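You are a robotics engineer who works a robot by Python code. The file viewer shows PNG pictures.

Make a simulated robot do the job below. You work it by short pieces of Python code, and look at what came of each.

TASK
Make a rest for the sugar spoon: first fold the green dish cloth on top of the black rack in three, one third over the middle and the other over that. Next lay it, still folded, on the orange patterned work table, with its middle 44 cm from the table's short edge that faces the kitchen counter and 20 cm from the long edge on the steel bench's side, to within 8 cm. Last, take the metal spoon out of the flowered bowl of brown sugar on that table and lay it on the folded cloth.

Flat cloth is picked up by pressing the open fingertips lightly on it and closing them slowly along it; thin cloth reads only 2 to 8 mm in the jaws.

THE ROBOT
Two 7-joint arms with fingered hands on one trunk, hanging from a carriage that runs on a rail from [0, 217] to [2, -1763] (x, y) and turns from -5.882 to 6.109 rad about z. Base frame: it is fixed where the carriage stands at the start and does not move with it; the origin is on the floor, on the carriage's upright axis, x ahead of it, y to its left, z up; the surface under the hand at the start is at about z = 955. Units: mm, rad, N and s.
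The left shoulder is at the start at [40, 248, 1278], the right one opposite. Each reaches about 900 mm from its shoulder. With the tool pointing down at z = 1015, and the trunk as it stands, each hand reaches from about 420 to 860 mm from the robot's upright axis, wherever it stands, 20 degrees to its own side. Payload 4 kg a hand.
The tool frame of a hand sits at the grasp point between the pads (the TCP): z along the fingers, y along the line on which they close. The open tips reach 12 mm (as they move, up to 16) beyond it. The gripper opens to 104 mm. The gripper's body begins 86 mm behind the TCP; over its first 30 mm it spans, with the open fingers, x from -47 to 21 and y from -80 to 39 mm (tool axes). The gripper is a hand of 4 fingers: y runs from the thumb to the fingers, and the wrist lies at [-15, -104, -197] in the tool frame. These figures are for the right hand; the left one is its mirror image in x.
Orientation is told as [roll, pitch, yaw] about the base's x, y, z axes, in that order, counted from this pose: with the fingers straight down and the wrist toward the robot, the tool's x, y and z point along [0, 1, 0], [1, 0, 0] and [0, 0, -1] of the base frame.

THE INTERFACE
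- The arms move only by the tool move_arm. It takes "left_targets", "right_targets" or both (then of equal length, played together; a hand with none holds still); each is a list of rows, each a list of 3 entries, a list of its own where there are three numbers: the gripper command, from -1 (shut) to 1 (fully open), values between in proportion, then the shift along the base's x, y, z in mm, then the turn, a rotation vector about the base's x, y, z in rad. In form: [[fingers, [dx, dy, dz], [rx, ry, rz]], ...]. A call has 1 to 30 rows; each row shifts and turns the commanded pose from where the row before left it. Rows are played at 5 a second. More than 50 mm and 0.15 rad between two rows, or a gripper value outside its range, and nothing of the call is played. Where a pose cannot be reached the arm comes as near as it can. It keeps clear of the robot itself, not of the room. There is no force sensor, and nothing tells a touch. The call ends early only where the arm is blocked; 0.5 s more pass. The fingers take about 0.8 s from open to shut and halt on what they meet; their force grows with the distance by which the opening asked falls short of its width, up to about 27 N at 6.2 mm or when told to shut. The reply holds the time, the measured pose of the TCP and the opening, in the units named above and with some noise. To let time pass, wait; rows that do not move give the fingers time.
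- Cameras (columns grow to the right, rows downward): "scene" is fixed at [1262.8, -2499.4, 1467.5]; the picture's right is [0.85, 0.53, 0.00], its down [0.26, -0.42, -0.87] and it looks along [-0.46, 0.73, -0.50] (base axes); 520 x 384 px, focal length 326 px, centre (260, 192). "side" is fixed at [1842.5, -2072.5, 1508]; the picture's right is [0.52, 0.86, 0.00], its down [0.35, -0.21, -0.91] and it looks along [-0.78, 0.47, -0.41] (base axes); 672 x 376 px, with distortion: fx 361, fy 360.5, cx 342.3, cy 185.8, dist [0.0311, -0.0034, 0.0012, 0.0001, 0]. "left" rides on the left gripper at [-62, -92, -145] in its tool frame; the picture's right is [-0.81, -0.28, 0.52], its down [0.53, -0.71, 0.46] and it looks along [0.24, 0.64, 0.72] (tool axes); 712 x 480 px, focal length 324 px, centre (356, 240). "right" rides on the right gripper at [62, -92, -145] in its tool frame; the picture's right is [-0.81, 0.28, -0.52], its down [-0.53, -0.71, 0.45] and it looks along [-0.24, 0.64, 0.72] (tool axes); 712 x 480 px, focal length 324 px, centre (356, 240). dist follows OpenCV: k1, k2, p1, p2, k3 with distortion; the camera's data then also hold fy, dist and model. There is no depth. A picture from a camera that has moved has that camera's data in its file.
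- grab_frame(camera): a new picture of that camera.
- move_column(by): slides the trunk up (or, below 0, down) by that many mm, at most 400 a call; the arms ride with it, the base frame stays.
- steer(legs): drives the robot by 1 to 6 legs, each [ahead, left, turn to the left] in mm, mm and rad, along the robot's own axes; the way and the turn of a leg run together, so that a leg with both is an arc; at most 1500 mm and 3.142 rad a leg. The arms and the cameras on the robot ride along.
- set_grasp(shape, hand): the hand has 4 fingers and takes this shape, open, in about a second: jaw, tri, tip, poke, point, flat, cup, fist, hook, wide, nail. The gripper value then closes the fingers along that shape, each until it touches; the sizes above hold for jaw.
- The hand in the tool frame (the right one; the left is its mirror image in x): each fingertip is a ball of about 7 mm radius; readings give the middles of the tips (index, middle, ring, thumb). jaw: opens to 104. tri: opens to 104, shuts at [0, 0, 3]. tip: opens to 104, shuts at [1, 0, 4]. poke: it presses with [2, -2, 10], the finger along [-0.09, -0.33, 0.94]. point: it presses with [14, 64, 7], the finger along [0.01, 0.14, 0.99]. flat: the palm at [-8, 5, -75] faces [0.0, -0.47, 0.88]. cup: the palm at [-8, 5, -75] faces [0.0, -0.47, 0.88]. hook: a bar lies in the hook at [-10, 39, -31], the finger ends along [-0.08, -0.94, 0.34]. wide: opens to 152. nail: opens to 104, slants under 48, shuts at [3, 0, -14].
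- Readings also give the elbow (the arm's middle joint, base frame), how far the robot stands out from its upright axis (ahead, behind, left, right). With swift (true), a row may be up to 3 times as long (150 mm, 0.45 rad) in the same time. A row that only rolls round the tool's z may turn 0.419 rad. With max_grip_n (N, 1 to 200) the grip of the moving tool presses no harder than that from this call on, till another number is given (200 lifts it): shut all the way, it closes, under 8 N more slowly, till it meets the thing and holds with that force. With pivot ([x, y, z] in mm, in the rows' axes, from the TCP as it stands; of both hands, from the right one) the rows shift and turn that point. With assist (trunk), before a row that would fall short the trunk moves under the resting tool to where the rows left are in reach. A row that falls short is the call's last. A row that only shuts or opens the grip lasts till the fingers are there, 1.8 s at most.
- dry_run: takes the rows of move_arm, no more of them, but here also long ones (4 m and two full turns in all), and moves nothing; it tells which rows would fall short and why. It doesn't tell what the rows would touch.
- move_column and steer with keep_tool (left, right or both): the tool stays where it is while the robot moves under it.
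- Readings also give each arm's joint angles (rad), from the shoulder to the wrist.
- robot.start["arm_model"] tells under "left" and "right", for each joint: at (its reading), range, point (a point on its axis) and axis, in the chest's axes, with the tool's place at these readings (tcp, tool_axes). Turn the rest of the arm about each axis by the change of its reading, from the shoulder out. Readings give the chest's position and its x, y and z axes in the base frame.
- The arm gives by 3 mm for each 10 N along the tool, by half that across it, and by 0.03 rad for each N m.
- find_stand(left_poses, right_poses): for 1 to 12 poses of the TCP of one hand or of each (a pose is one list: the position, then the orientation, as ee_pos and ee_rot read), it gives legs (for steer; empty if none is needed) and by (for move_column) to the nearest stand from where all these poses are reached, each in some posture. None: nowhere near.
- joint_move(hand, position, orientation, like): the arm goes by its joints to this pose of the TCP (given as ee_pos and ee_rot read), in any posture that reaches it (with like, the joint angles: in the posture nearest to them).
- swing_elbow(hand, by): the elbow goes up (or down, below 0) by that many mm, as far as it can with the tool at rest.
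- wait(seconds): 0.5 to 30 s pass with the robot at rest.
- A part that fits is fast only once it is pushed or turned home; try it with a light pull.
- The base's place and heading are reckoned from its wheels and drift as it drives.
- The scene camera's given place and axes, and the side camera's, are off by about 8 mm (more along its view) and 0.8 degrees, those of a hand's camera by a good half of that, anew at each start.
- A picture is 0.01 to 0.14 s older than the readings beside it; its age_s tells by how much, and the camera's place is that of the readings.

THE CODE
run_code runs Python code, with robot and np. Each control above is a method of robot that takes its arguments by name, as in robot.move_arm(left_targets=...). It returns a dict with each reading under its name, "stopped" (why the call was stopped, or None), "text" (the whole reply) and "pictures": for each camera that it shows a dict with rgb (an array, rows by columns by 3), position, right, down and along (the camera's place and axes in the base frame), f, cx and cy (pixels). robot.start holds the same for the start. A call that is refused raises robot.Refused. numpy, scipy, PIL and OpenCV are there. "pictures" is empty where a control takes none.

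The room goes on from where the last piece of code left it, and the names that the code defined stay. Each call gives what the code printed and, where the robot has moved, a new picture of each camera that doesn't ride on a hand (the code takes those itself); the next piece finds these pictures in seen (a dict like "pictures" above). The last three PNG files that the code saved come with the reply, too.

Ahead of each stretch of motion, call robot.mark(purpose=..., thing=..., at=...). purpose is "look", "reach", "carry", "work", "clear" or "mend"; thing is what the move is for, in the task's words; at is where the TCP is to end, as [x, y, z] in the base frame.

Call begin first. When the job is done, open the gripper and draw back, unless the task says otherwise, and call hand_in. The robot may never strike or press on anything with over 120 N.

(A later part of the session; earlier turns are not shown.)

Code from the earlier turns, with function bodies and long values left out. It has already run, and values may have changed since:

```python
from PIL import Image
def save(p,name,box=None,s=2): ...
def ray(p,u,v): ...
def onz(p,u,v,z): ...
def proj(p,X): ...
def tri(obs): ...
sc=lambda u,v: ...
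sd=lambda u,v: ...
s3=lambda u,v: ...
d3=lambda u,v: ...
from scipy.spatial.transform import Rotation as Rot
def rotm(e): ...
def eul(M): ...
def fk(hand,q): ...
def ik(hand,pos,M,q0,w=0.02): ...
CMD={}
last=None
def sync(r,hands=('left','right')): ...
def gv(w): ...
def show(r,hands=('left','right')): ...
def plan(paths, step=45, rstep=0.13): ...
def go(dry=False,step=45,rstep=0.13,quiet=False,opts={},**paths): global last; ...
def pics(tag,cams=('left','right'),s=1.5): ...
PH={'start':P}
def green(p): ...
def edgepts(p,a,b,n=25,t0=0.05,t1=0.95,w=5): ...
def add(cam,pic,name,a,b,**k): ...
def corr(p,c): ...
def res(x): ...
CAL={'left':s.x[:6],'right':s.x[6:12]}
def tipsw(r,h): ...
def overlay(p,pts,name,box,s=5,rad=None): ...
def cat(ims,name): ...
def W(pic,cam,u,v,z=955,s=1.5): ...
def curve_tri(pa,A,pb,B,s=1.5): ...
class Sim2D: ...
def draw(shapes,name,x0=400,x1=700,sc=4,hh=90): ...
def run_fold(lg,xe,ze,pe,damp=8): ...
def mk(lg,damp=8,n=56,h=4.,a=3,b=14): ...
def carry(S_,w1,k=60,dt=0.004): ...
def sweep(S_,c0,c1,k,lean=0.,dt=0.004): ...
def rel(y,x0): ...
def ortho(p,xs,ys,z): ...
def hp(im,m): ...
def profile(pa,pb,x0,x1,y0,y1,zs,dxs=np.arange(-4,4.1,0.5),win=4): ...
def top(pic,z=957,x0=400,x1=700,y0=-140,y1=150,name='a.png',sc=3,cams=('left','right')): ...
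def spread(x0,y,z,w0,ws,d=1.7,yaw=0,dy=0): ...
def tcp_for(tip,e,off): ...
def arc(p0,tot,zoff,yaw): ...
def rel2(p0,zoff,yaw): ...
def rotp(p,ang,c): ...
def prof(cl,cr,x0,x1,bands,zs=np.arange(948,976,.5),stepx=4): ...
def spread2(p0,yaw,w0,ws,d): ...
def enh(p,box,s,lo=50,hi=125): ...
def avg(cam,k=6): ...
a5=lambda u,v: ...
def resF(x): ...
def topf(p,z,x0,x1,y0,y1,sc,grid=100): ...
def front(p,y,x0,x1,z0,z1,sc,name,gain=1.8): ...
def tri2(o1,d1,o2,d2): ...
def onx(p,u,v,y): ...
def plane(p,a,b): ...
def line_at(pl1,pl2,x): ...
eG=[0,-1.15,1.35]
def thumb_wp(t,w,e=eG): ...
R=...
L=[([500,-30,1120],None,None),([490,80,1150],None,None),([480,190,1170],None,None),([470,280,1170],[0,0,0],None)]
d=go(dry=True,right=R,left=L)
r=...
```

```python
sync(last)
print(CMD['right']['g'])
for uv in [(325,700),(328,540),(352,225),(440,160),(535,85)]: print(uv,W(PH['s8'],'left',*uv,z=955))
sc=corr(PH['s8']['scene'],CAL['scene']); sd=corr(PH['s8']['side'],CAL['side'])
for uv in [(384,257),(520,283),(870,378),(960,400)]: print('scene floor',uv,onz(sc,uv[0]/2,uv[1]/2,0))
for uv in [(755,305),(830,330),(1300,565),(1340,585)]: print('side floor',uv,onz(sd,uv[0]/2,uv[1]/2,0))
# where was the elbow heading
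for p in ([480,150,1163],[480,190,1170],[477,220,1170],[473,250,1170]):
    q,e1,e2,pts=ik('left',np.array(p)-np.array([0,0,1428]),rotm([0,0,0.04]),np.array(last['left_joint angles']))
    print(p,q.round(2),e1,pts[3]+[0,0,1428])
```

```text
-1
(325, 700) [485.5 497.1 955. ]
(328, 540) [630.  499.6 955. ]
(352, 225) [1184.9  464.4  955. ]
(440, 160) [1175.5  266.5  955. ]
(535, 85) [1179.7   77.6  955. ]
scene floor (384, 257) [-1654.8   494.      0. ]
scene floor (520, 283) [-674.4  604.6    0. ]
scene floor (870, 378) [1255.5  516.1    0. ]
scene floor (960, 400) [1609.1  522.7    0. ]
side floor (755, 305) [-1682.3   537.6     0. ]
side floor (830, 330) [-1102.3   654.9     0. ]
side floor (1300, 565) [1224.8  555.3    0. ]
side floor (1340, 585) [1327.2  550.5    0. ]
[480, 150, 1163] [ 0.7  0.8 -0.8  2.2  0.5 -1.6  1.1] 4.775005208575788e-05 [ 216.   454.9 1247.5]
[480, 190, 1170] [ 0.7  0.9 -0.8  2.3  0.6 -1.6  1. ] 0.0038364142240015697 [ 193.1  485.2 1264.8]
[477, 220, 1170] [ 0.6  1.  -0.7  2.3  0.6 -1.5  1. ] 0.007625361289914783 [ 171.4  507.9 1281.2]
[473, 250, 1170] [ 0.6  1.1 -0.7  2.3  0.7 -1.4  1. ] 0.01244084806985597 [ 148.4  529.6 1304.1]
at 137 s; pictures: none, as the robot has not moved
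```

```python
robot.mark(purpose='carry',thing='green dish cloth',at=[600,-262,1182])
R=[([493,-190,1150],[0,-0.58,1.28],-1,2),([510,-195,1182],[0,-0.5,1.15],-1,2),([590,-255,1182],[0,-0.5,0.66],-1,5),([600,-262,1182],[0,-0.5,0.6],-1,2)]
d=go(dry=True,right=R)
if 'every row is in reach' in d['text']:
    r=go(right=R,opts={'max_grip_n':15})
    pics('s9')
    for c in ('scene','side'):
        p=robot.grab_frame(camera=c)['pictures'][c]; PH['s9'][c]=p
    cat([Image.fromarray(PH['s9']['scene']['rgb']).crop((290,0,420,110)).resize((780,660),Image.BICUBIC),Image.fromarray(PH['s9']['side']['rgb']).crop((460,20,590,150)).resize((660,660),Image.BICUBIC)],'a.png')
```

```text
11 rows: every row is in reach
right fingertips at the last pose, as now bent (base frame): [[605.0, -252.0, 1185.0], [614.0, -267.0, 1184.0], [620.0, -283.0, 1185.0], [596.0, -265.0, 1179.0]]
t 139.3 stopped None base [-1.9, 0.1, -0.0] chest [-0.6, -0.2, 1424.6]
right [599.5, -262.8, 1183.1] [-0.001, -0.507, 0.6] w 8.5 cmd [ 600. -262. 1182.] elbow [176.7, -543.6, 1449.1] 
   tips [[7.0, 10.1, 3.2], [-11.8, 8.9, 3.5], [-28.8, 6.0, -0.3], [1.6, -5.0, 1.1]] q [1.89, 1.208, -2.281, 1.871, -0.154, -0.028, 1.723]
at 140 s; pictures: scene, side, left.png, right.png, a.png
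```

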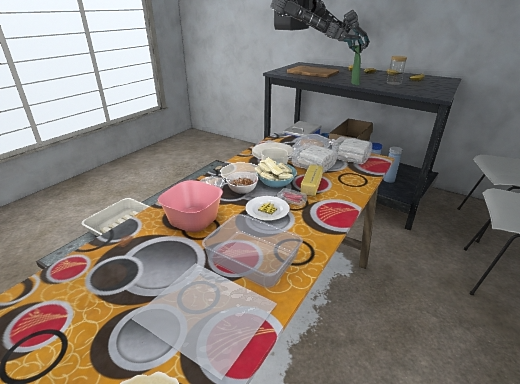

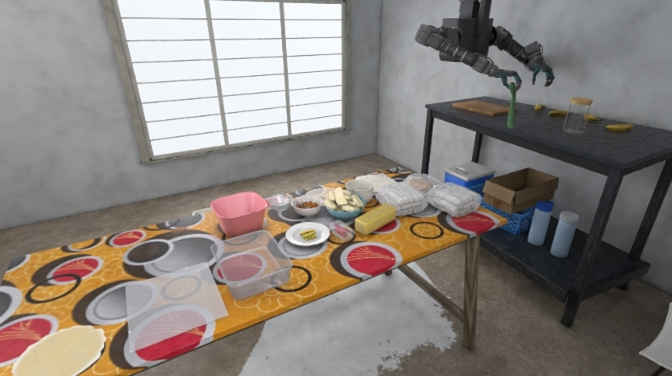

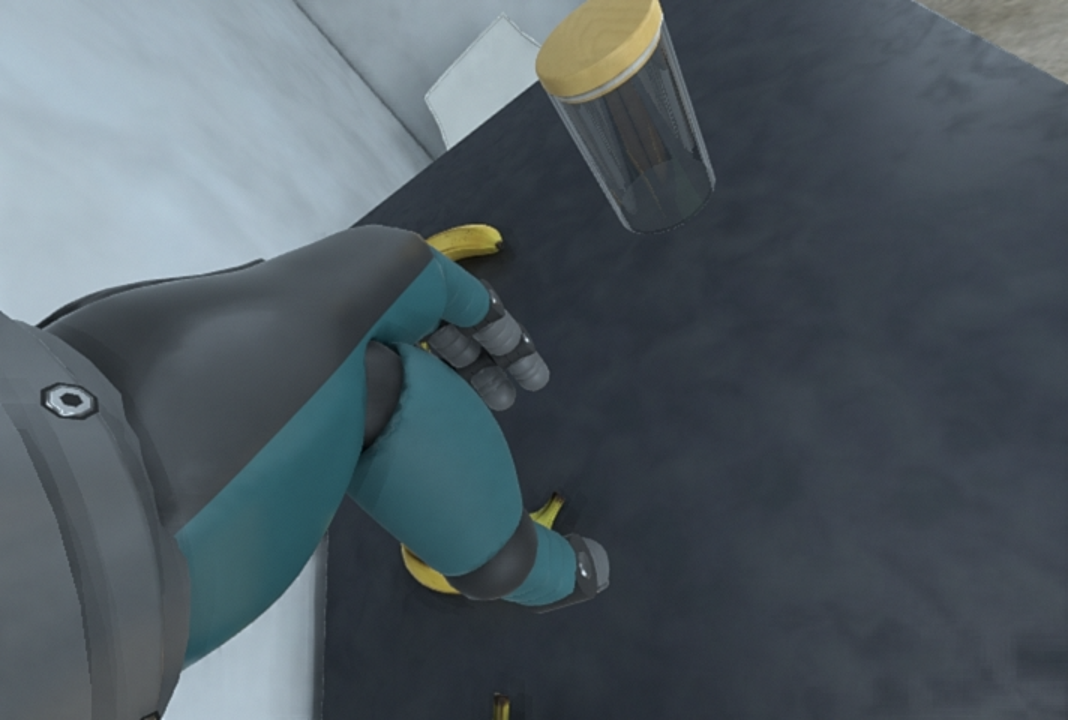

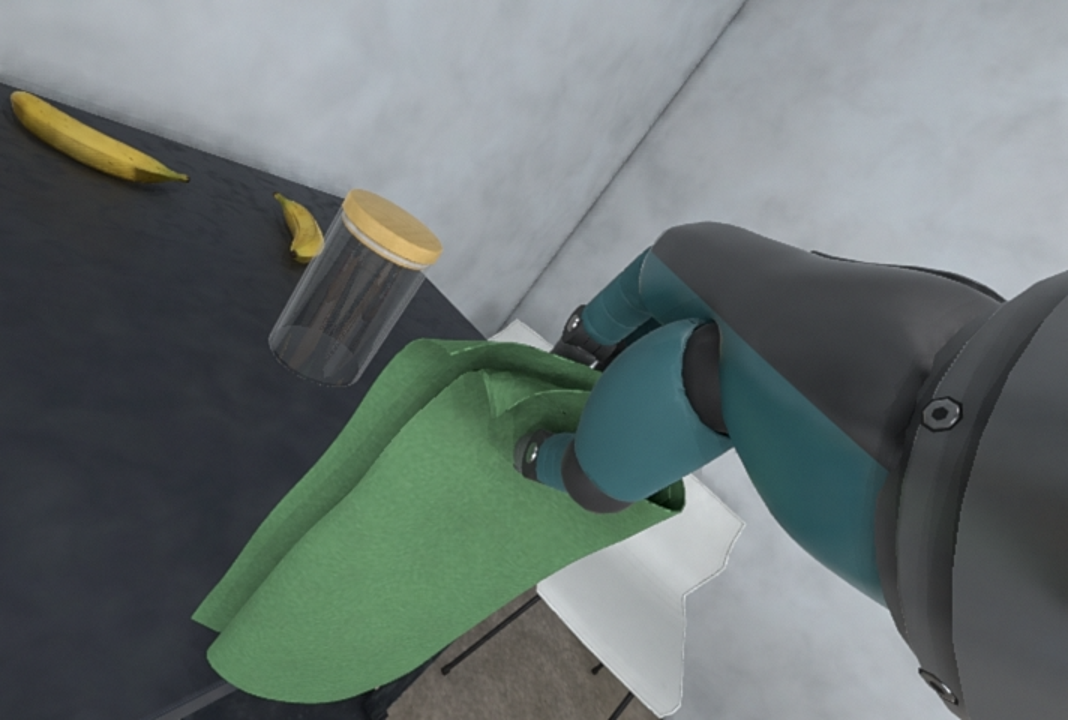

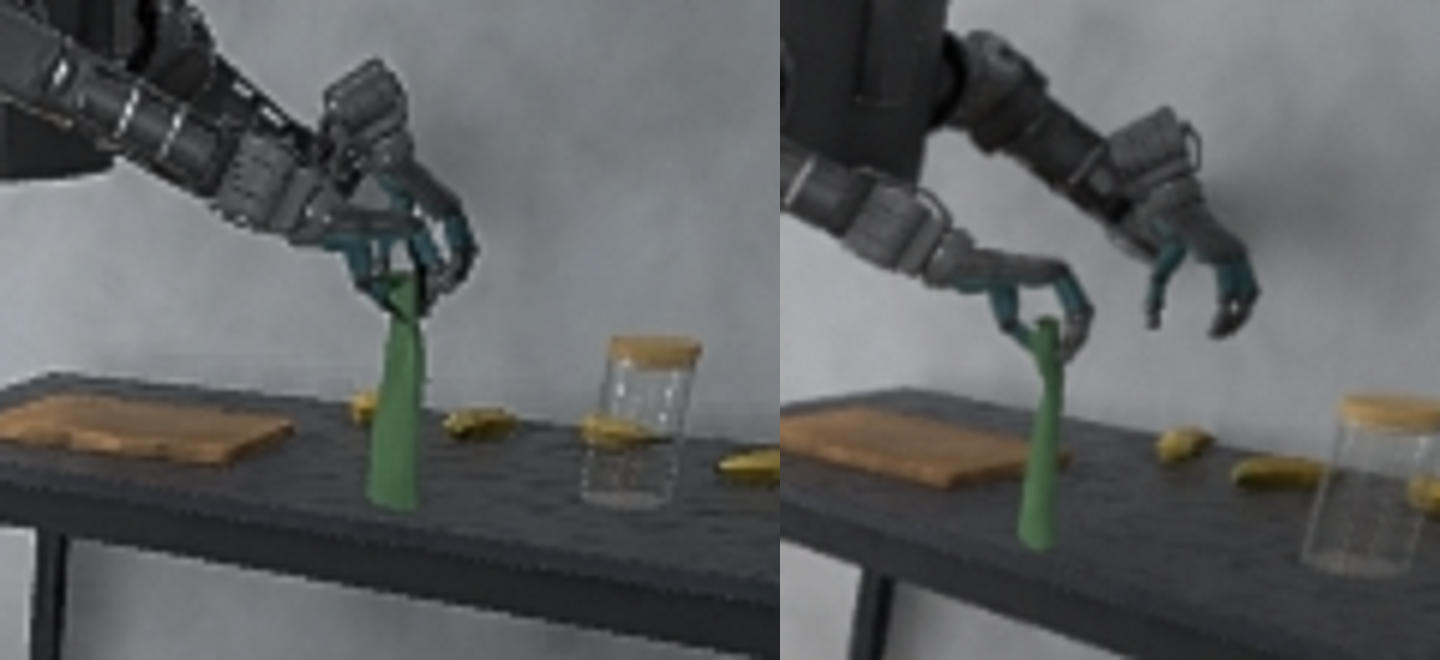

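```python
robot.mark(purpose='carry',thing='green dish cloth',at=[600,-1712,1182])
r=robot.steer(legs=[[0,-1450,0]]); last=r; sync(r); show(r)
pics('t0')
for c in ('scene','side'):
    p=robot.grab_frame(camera=c)['pictures'][c]; PH['t0'][c]=p
```

```text
t 147.6 stopped None base [1.6, -1463.8, 0.029] chest [0.8, -1463.2, 1423.6]
left [476.0, -1300.8, 1163.5] [-0.007, 0.004, 0.075] w 62.1 cmd [  476.  -1300.8  1163.5] elbow [205.9, -1005.2, 1245.7] 
   tips [[-6.2, 38.3, 3.8], [10.7, 38.7, 2.6], [28.1, 40.2, 1.2], [-0.2, -39.8, 1.7]] q [0.698, 0.756, -0.85, 2.234, 0.506, -1.66, 1.066]
right [608.1, -1710.6, 1180.8] [-0.004, -0.506, 0.626] w 8.5 cmd [  608.1 -1710.6  1180.8] elbow [190.0, -1998.2, 1448.1] 
   tips [[7.0, 10.1, 3.2], [-11.8, 8.9, 3.5], [-28.8, 6.0, -0.3], [1.6, -5.0, 1.1]] q [1.89, 1.21, -2.279, 1.873, -0.155, -0.026, 1.721]
at 148 s; pictures: scene, side, left.png, right.png
```

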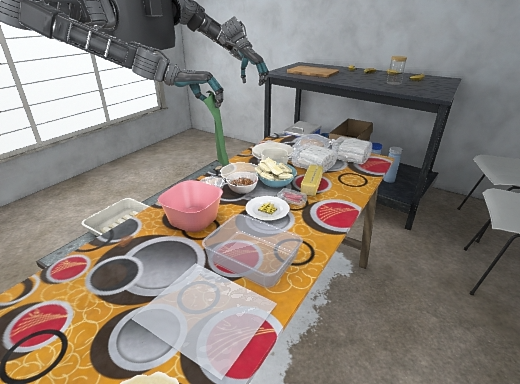

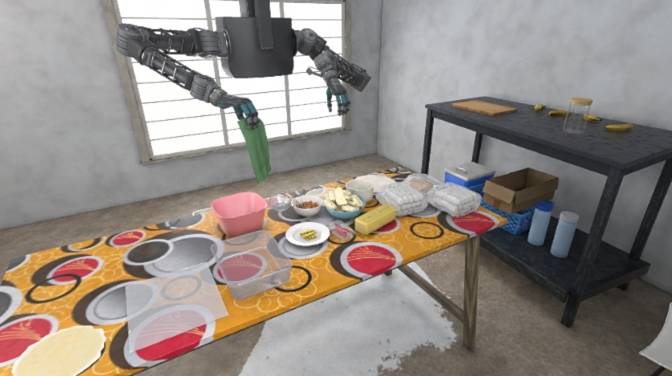

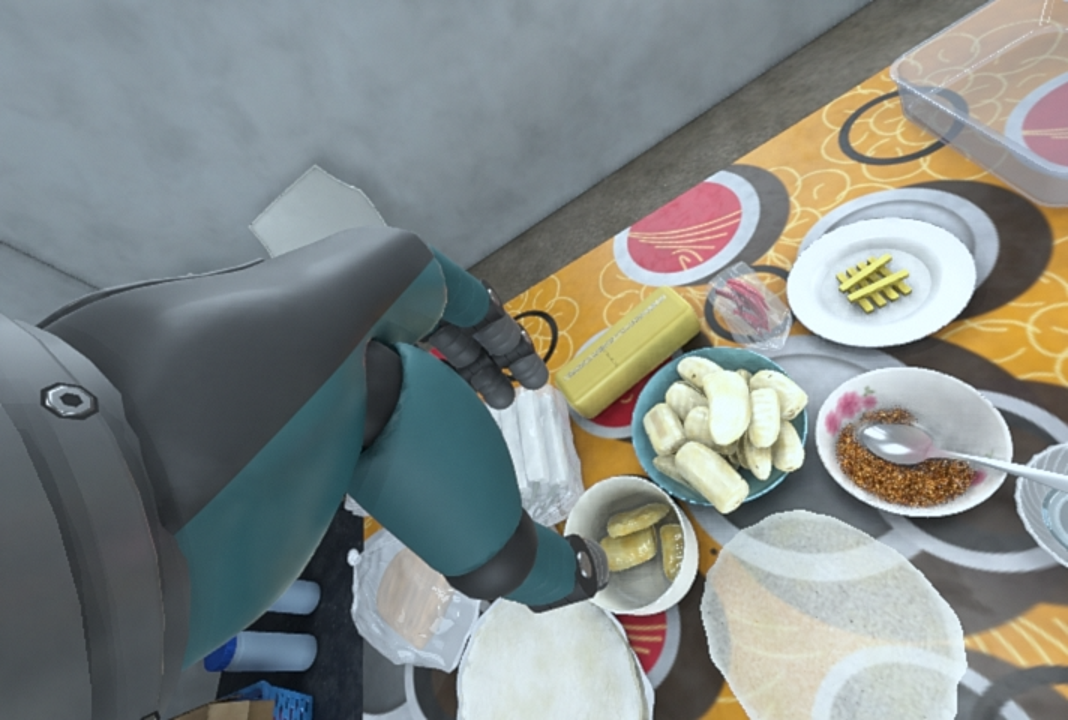

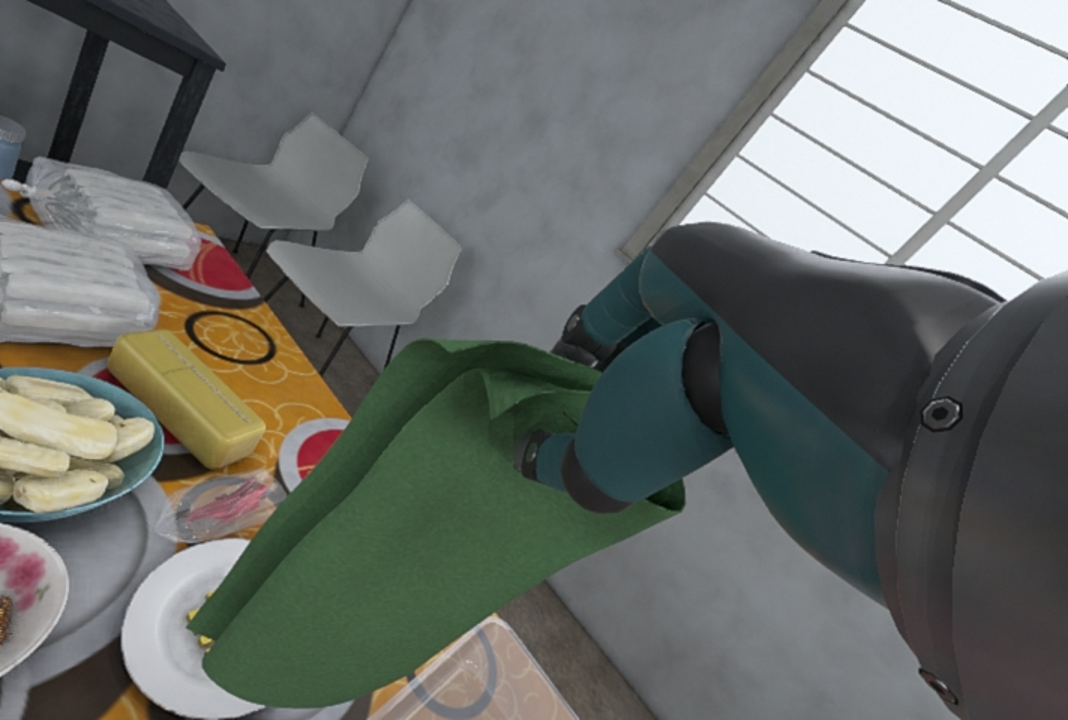

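```python
pl=corr(PH['t0']['left'],CAL['left']); sc=corr(PH['t0']['scene'],CAL['scene']); sd=corr(PH['t0']['side'],CAL['side'])
cat([topf(pl,742,280,1060,-1950,-1200,1.0),topf(sc,742,280,1060,-1950,-1200,1.0)],'a.png')
save(PH['t0']['left'],'b.png',box=(520,220,712,400),s=5)
cat([Image.fromarray(PH['t0']['scene']['rgb']).crop((195,150,275,210)).resize((800,600),Image.BICUBIC),Image.fromarray(PH['t0']['side']['rgb']).crop((255,175,335,235)).resize((800,600),Image.BICUBIC)],'c.png')
```

```text
at 148 s; pictures: a.png, b.png, c.png
```

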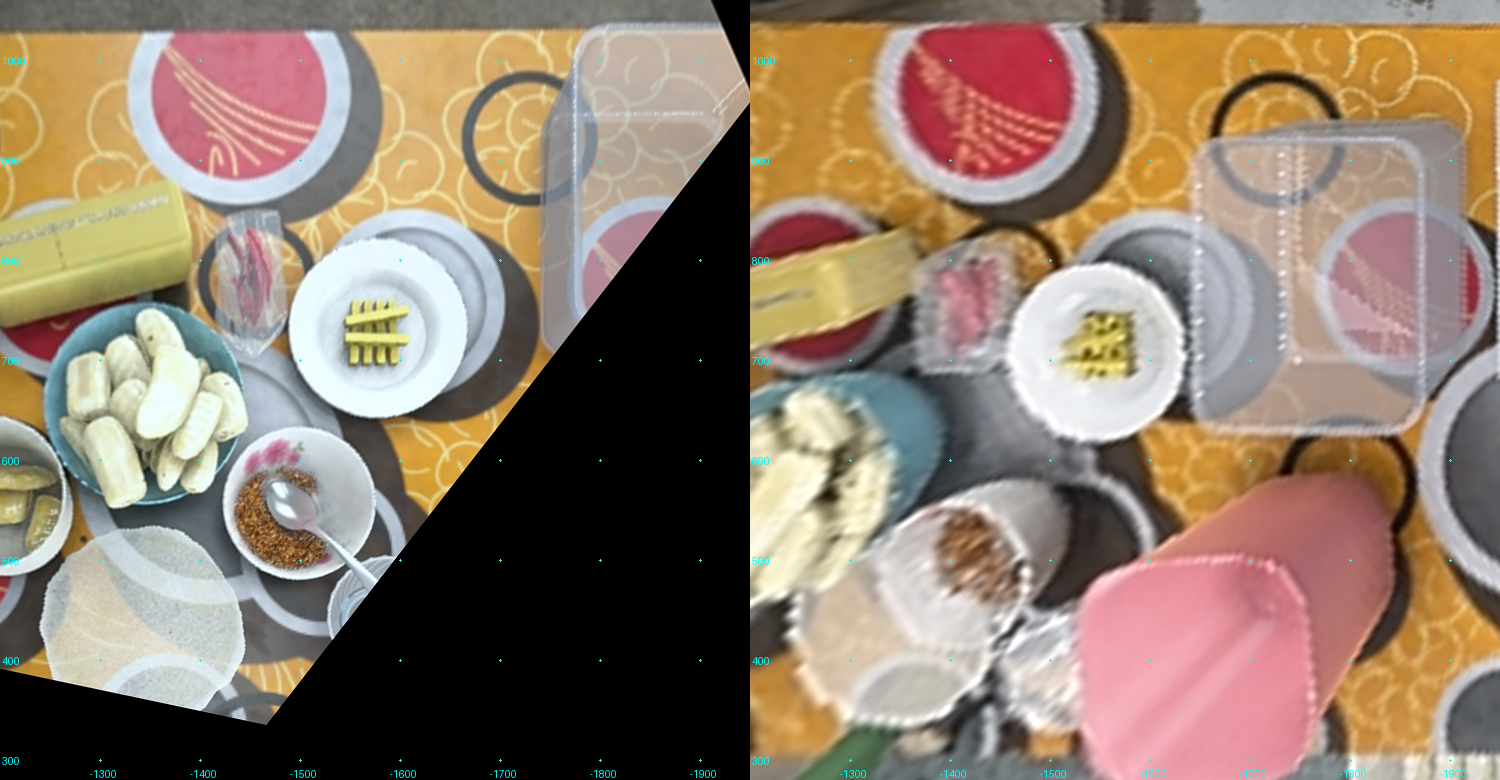

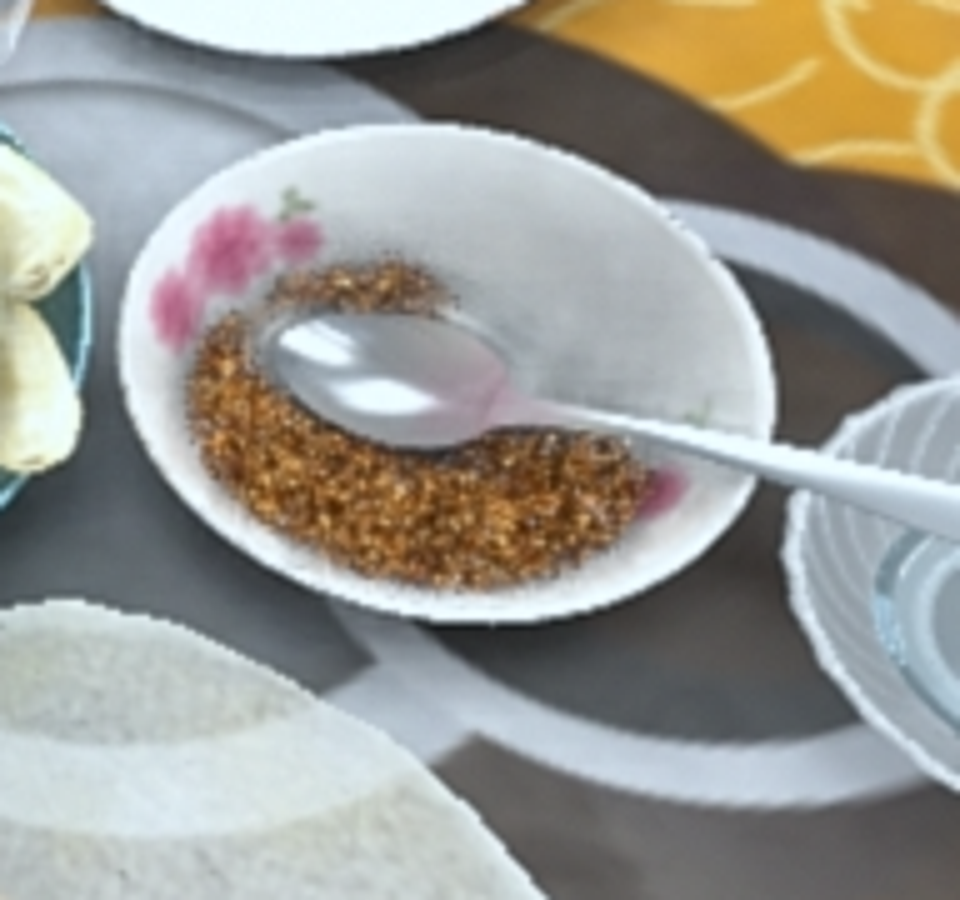

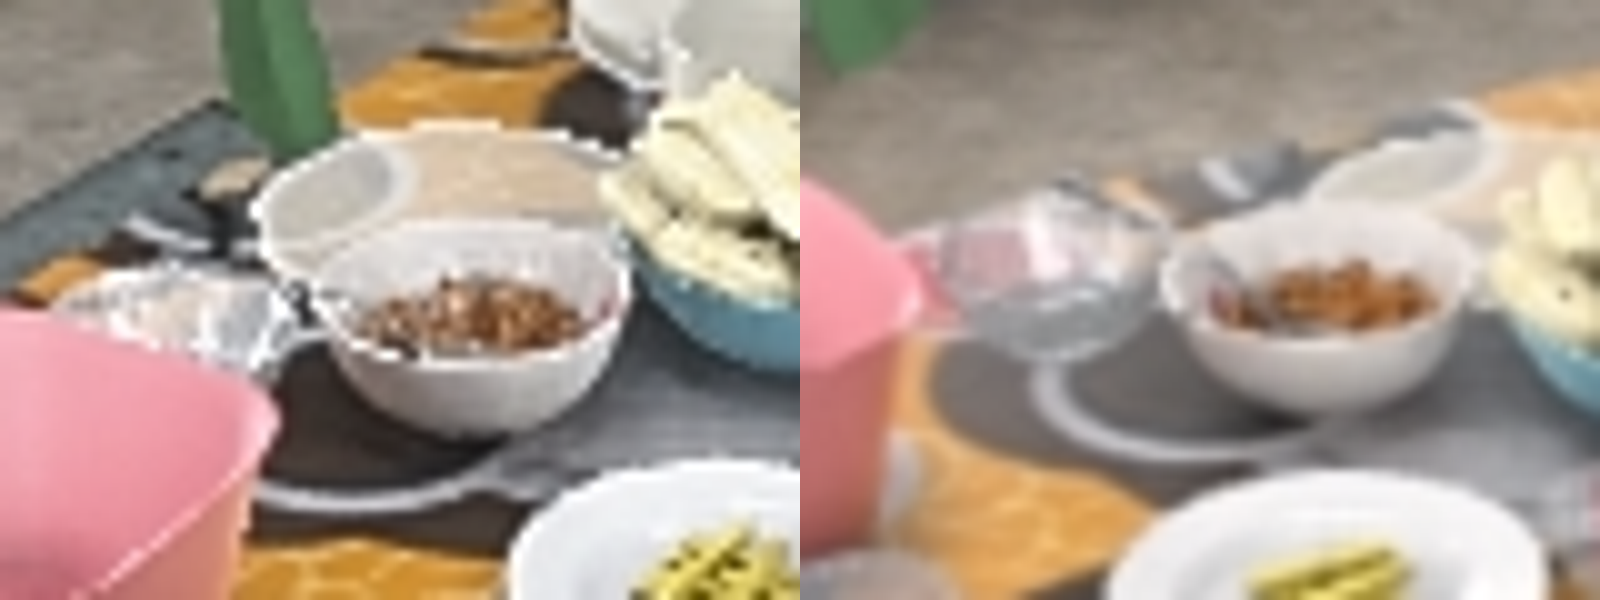

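```python
robot.mark(purpose='carry',thing='green dish cloth',at=[600,-2022,995])
r=robot.steer(legs=[[-8,-296,-0.029]]); last=r; sync(r); show(r)
pics('t1')
for c in ('scene','side'): PH['t1'][c]=robot.grab_frame(camera=c)['pictures'][c]
p=r['right_ee_pos']
if r['stopped'] is None and p[1]<-1995 and p[0]<630:
    r=robot.move_column(by=-185); last=r; sync(r); show(r)
    pics('t2')
    for c in ('scene','side'): PH['t2'][c]=robot.grab_frame(camera=c)['pictures'][c]
```

```text
t 150.2 stopped None base [-1.7, -1761.8, 0.001] chest [3.2, -1759.5, 1424.1]
left [482.2, -1610.1, 1164.0] [-0.006, 0.002, 0.048] w 62.1 cmd [  482.2 -1610.1  1164. ] elbow [218.8, -1304.9, 1246.2] 
   tips [[-6.2, 38.3, 3.8], [10.7, 38.7, 2.6], [28.1, 40.2, 1.2], [-0.2, -39.8, 1.7]] q [0.698, 0.756, -0.85, 2.234, 0.506, -1.66, 1.066]
right [603.1, -2021.8, 1181.7] [-0.003, -0.506, 0.6] w 8.5 cmd [  603.1 -2021.8  1181.7] elbow [176.8, -2301.6, 1447.7] 
   tips [[7.0, 10.1, 3.2], [-11.8, 8.9, 3.5], [-28.8, 6.0, -0.3], [1.6, -5.0, 1.1]] q [1.89, 1.21, -2.279, 1.873, -0.155, -0.026, 1.721]
t 153.7 stopped None base [-2.2, -1761.5, 0.001] chest [2.3, -1759.0, 1241.7]
left [482.7, -1610.5, 978.4] [-0.006, 0.002, 0.048] w 62.1 cmd [  482.7 -1610.5   978.4] elbow [219.1, -1305.1, 1063.8] 
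   tips [[-6.2, 38.3, 3.8], [10.7, 38.7, 2.6], [28.1, 40.2, 1.2], [-0.2, -39.8, 1.7]] q [0.696, 0.756, -0.85, 2.234, 0.506, -1.658, 1.066]
right [603.0, -2022.5, 996.6] [-0.003, -0.506, 0.6] w 8.5 cmd [  603.  -2022.5   996.6] elbow [177.4, -2306.8, 1262.0] 
   tips [[7.0, 10.1, 3.2], [-11.8, 8.9, 3.5], [-28.8, 6.0, -0.3], [1.6, -5.0, 1.1]] q [1.881, 1.211, -2.272, 1.873, -0.103, -0.026, 1.669]
at 154 s; pictures: scene, side, left.png, right.png
```

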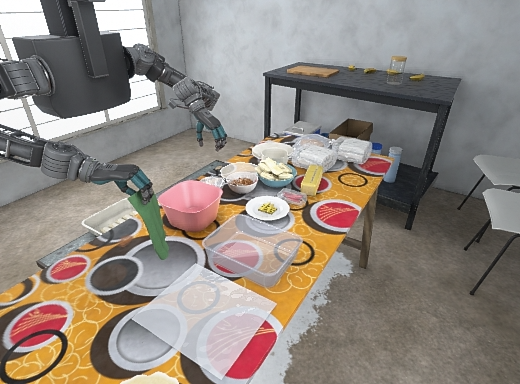

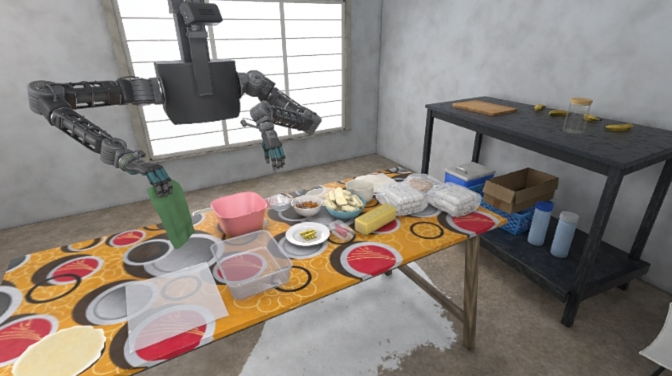

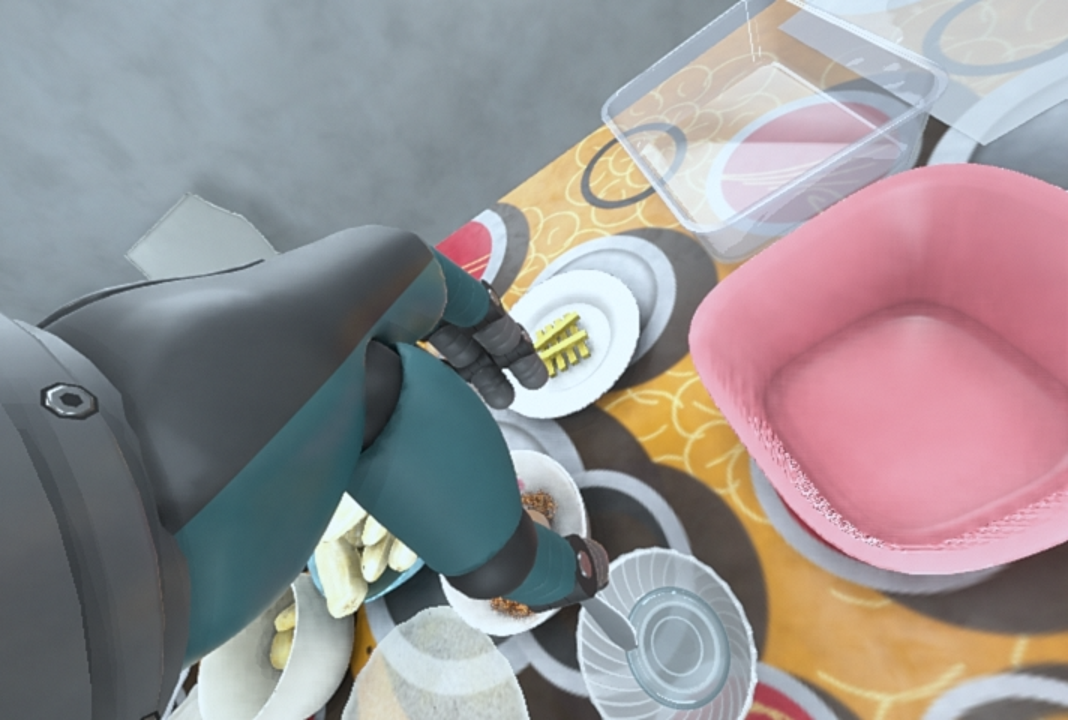

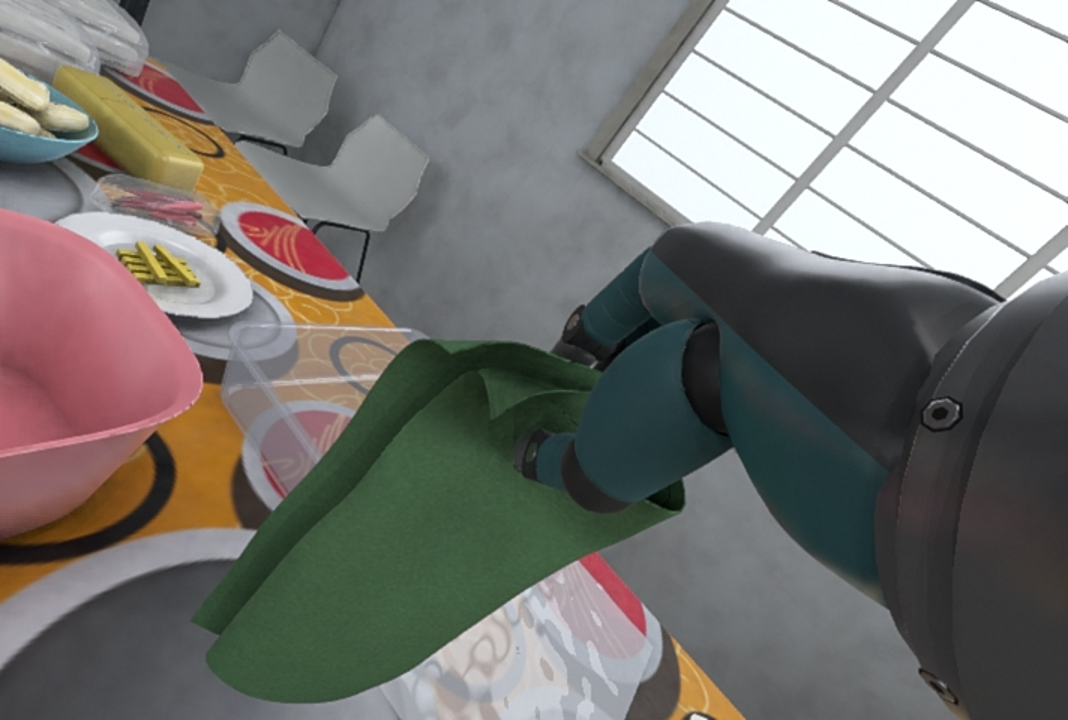

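```python
sc=corr(PH['t2']['scene'],CAL['scene']); sd=corr(PH['t2']['side'],CAL['side'])
cat([Image.fromarray(PH['t2']['scene']['rgb']).crop((110,170,210,280)).resize((700,770),Image.BICUBIC),Image.fromarray(PH['t2']['side']['rgb']).crop((130,160,230,270)).resize((700,770),Image.BICUBIC)],'c.png')
cat([topf(sd,741,200,1100,-2650,-1750,0.9),topf(sc,741,200,1100,-2650,-1750,0.9)],'a.png')
save(PH['t1']['left'],'b.png',s=1.5)
```

```text
at 154 s; pictures: c.png, a.png, b.png
```

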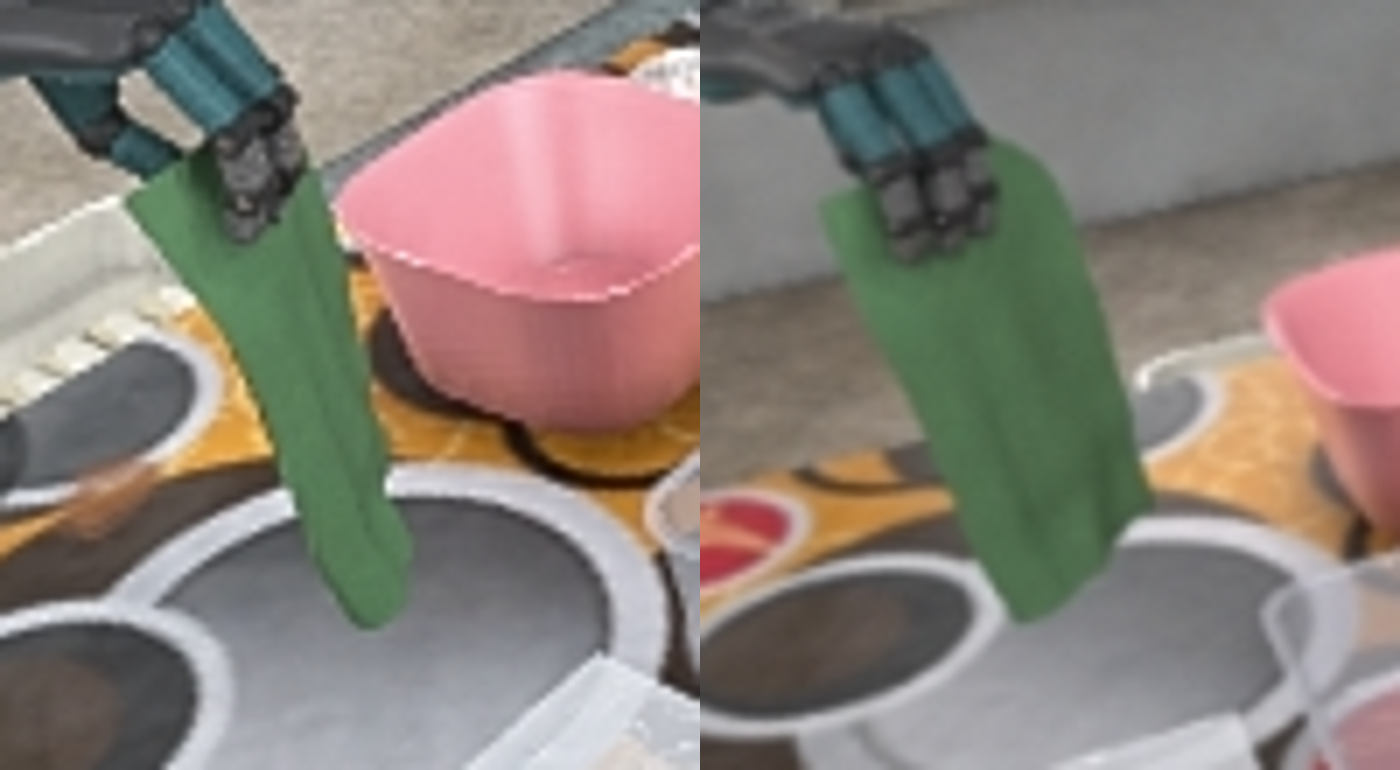

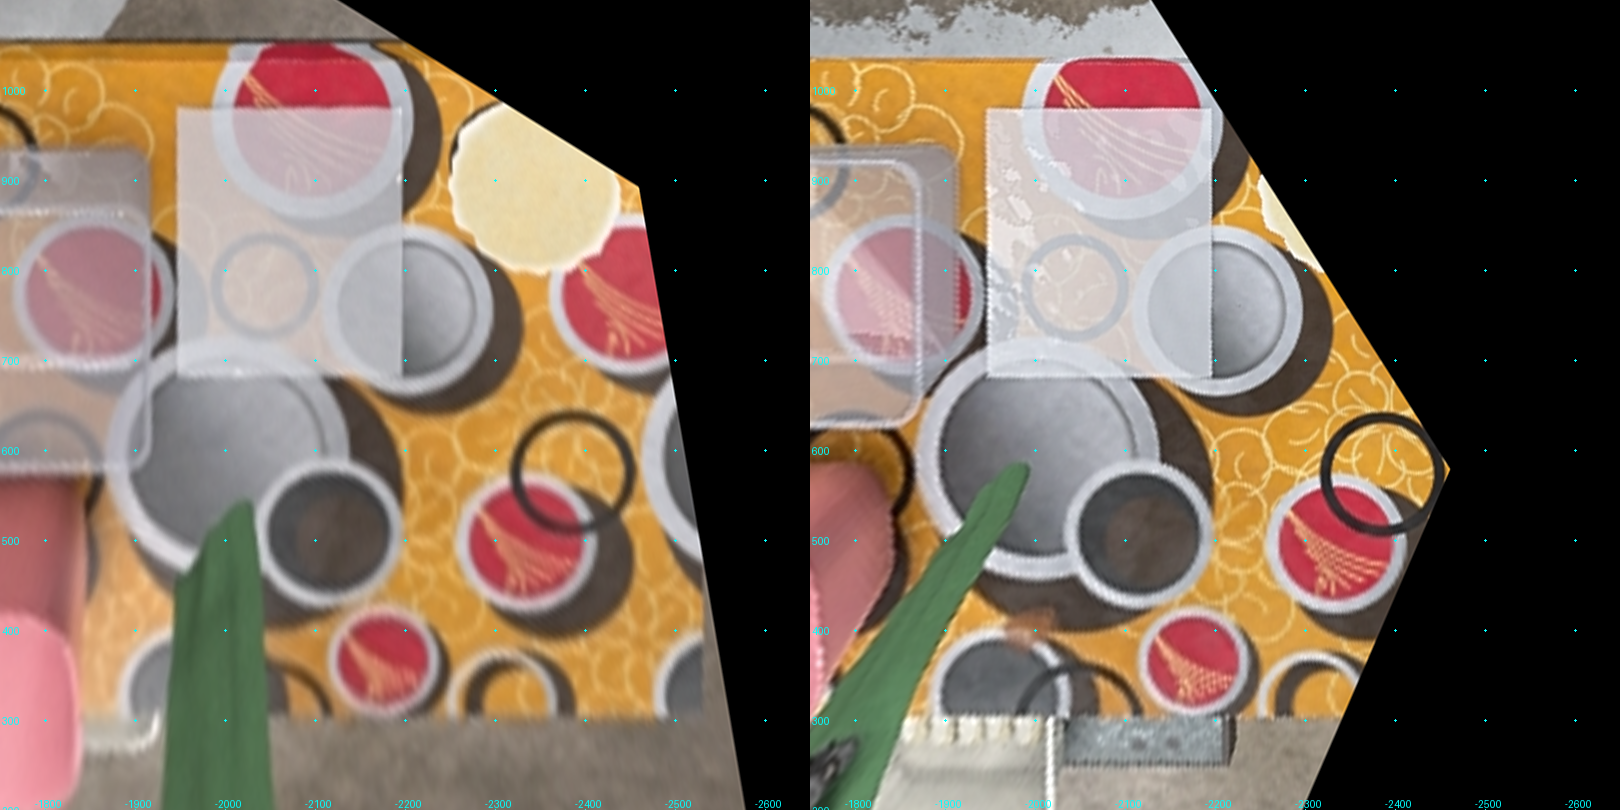

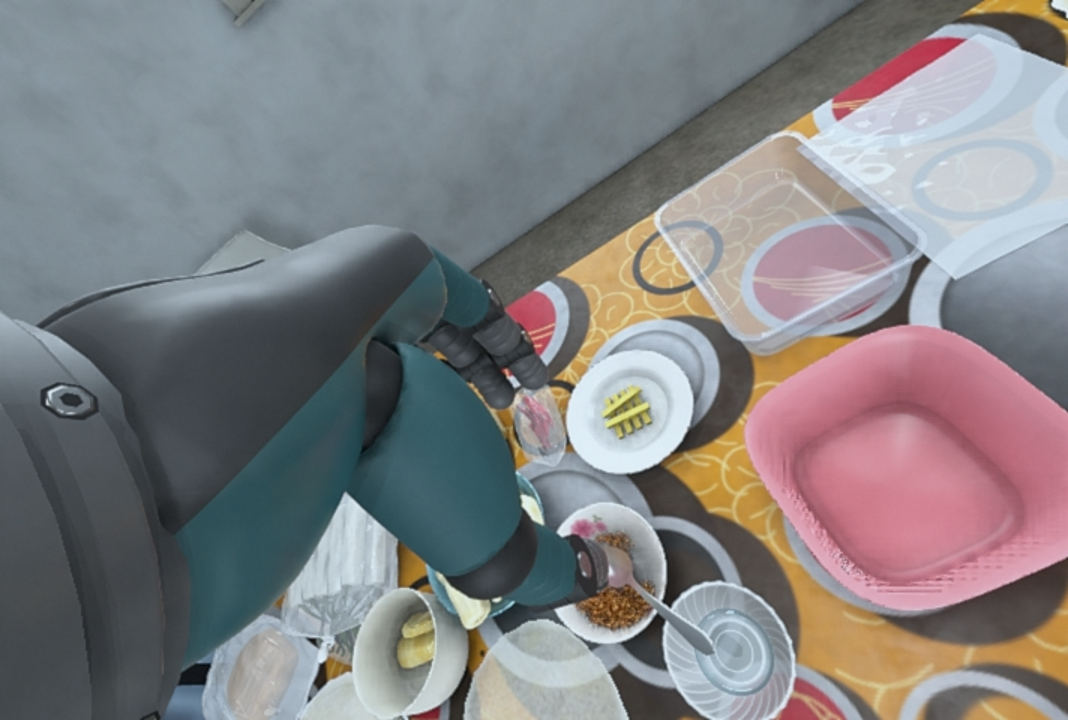

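```python
pr=corr(PH['t2']['right'],CAL['right'])
print(tri([(sc,162.9,260),(sd,176.4,248.9)]))
print(tri([(sd,130+455/7,160+508/7),(pr,193/1.5,620/1.5)]))
print(tri([(sd,130+455/7,160+508/7),(pr,193/1.5,620/1.5),(sc,110+412/7,170+555/7)]))
print(tri([(sc,110+128/7,170+200/7),(sd,130+122/7,160+205/7),(pr,683/1.5,505/1.5)]))
print(tipsw(last,'right'))
for uv in [(207,660),(250,695),(320,702),(380,685)]: print(uv,onz(pr,uv[0]/1.5,uv[1]/1.5,792))
```

```text
(array([  633.5, -2029.6,   795.1]), [0.4, 0.4])
(array([  573.9, -1957.7,   805.8]), [2.0, 2.0])
(array([  582.4, -1959.9,   790.6]), [18.5, 5.8, 22.0])
(array([  598.2, -2073.5,  1020.8]), [0.7, 1.6, 2.2])
[[  607.6 -2010.9   998.7]
 [  617.5 -2026.9   997.9]
 [  623.4 -2043.4   999.8]
 [  598.9 -2023.3   993.2]]
(207, 660) [  578.  -1976.6   792. ]
(250, 695) [  587.1 -2002.7   792. ]
(320, 702) [  613.7 -2026.    792. ]
(380, 685) [  647.  -2039.2   792. ]
at 154 s; pictures: none, as the robot has not moved
```

```python
ims=[]
for t in ('t0','t1','t2'):
    ims.append(topf(corr(PH[t]['left'],CAL['left']),810,380,620,-1660,-1400,2.2,grid=20))
cat(ims,'a.png')
cat([Image.fromarray(PH['t1']['left']['rgb']).crop((370,330,500,460)).resize((780,780),Image.BICUBIC),Image.fromarray(PH['t2']['left']['rgb']).crop((330,330,460,460)).resize((780,780),Image.BICUBIC)],'b.png')
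for t in ('t0','t1','t2'): print(corr(PH[t]['left'],CAL['left'])['position'])
```

```text
[  394.9 -1366.3  1308.8]
[  398.1 -1673.9  1307.9]
[  398.2 -1673.7  1123.6]
at 154 s; pictures: a.png, b.png
```

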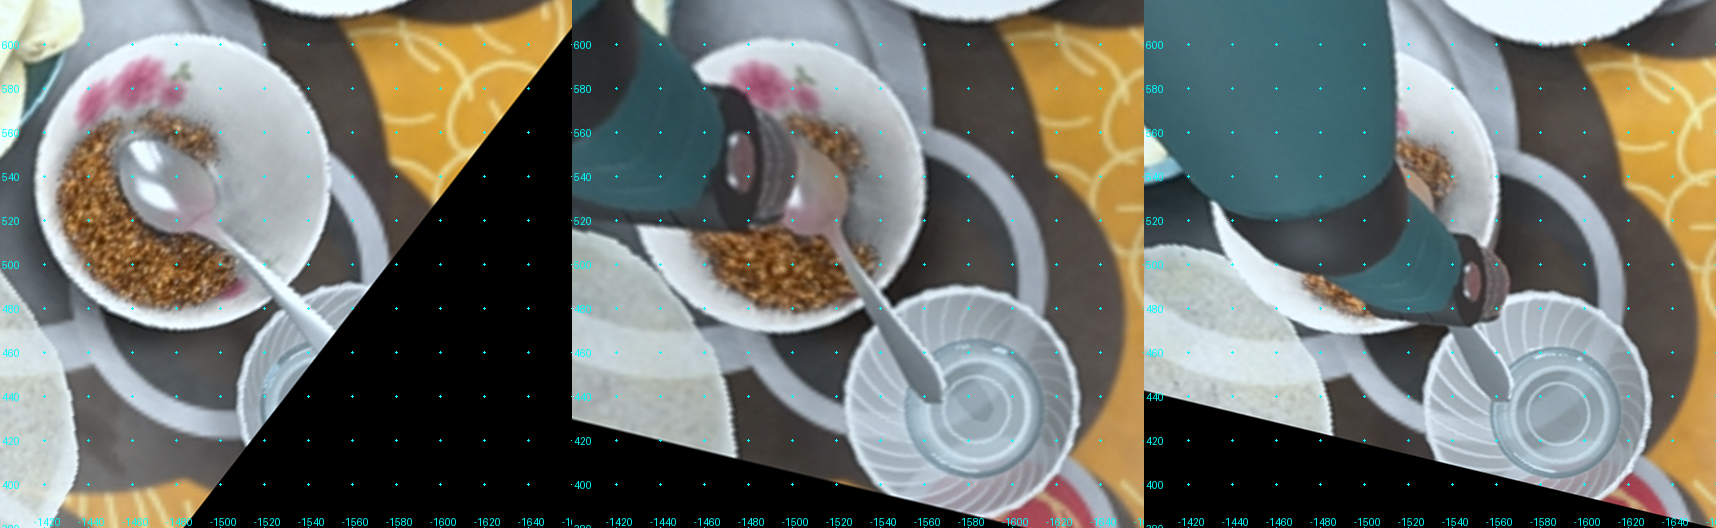

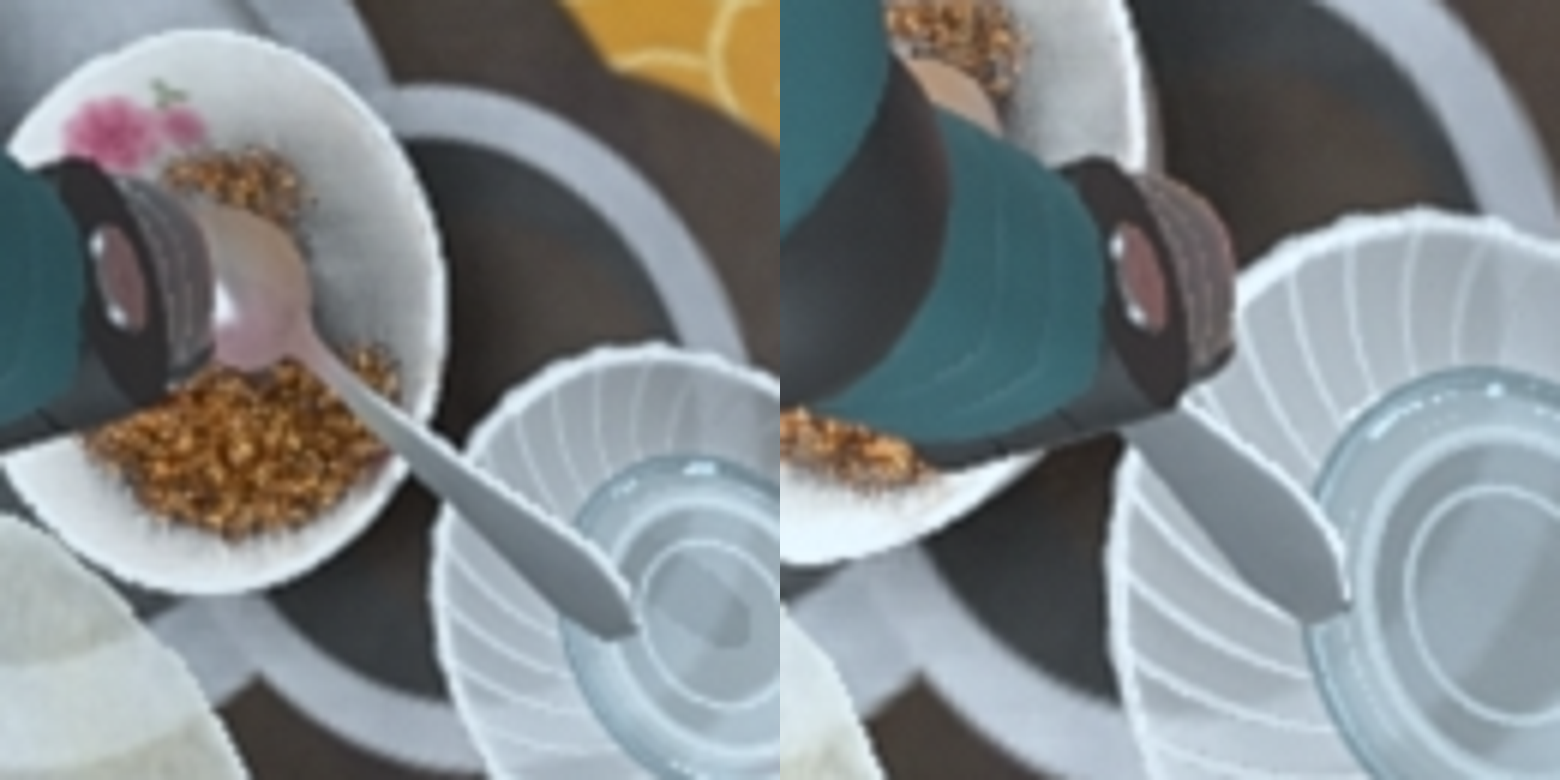

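```python
robot.mark(purpose='carry',thing='green dish cloth',at=[437,-2146,770])
P0=np.array([603,-2022.0]);P1=np.array([437,-2146.0]);D=(P1-P0)/np.linalg.norm(P1-P0);print(np.linalg.norm(P1-P0))
def wp(s,h,pit,yaw,n): return (list(P0+D*s)+[741+h],[0,pit,yaw],-1,n)
R=[wp(3,210,-0.5,0.62,2),wp(36,189,-0.52,0.64,2),wp(80,152,-0.55,0.65,2),wp(125,103,-0.58,0.66,2),wp(170,56,-0.61,0.66,2),wp(207,29,-0.63,0.66,3)]
def spoonM(az,slope):
    x=np.array([np.cos(az)*np.cos(slope),np.sin(az)*np.cos(slope),-np.sin(slope)]);y=np.array([np.sin(az),-np.cos(az),0]);return np.c_[x,y,np.cross(x,y)]
MS=spoonM(0.70,0.42);PS=np.array([456,-1550,811.]);PHV=PS-100*MS[:,2]
M0=CMD['left']['M'];rv=Rot.from_matrix(MS@M0.T).as_rotvec();p0=CMD['left']['p'];g0=CMD['left']['g']
L=[(p0+(PHV-p0)*f,Rot.from_rotvec(rv*f).as_matrix()@M0,g0+(gv(40)-g0)*f) for f in np.array([2,4,6,8,10,13])/13]
print(PHV,eul(MS))
d=go(dry=True,right=R,left=L)
ch=np.array(last['chest position'])
q,e1,e2,pts=ik('right',np.array(R[-1][0])-ch,rotm(R[-1][1]),np.array(last['right_joint angles']));print(q,e1,[ (p+ch).round(0) for p in pts[3:]])
q,e1,e2,pts=ik('left',PHV-ch,MS,np.array(last['left_joint angles']));print(q,e1,[ (p+ch).round(0) for p in pts[3:]])
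```

```text
207.20038610002638
[  487.2 -1523.7   902.3] [-0.4  0.  -0.9]
13 rows: every row is in reach
left fingertips at the last pose, as now bent (base frame): [[506.0, -1558.0, 900.0], [518.0, -1548.0, 894.0], [531.0, -1538.0, 889.0], [459.0, -1494.0, 899.0]]
right fingertips at the last pose, as now bent (base frame): [[440.0, -2135.0, 774.0], [451.0, -2150.0, 773.0], [458.0, -2166.0, 774.0], [433.0, -2148.0, 766.0]]
[ 1.1  1.3 -2.2  1.6  1.   0.8  0.2] 0.04109046603351796 [array([  124., -2316.,  1178.]), array([  181., -2325.,  1077.]), array([  288., -2281.,   868.]), array([  330., -2248.,   852.])]
[ 0.3  0.7 -0.3  1.7  1.4 -1.4 -0.4] 0.02588449574809418 [array([  153., -1309.,  1011.]), array([  269., -1320.,  1017.]), array([  492., -1383.,  1076.]), array([  500., -1420.,  1036.])]
at 154 s; pictures: scene, side
```

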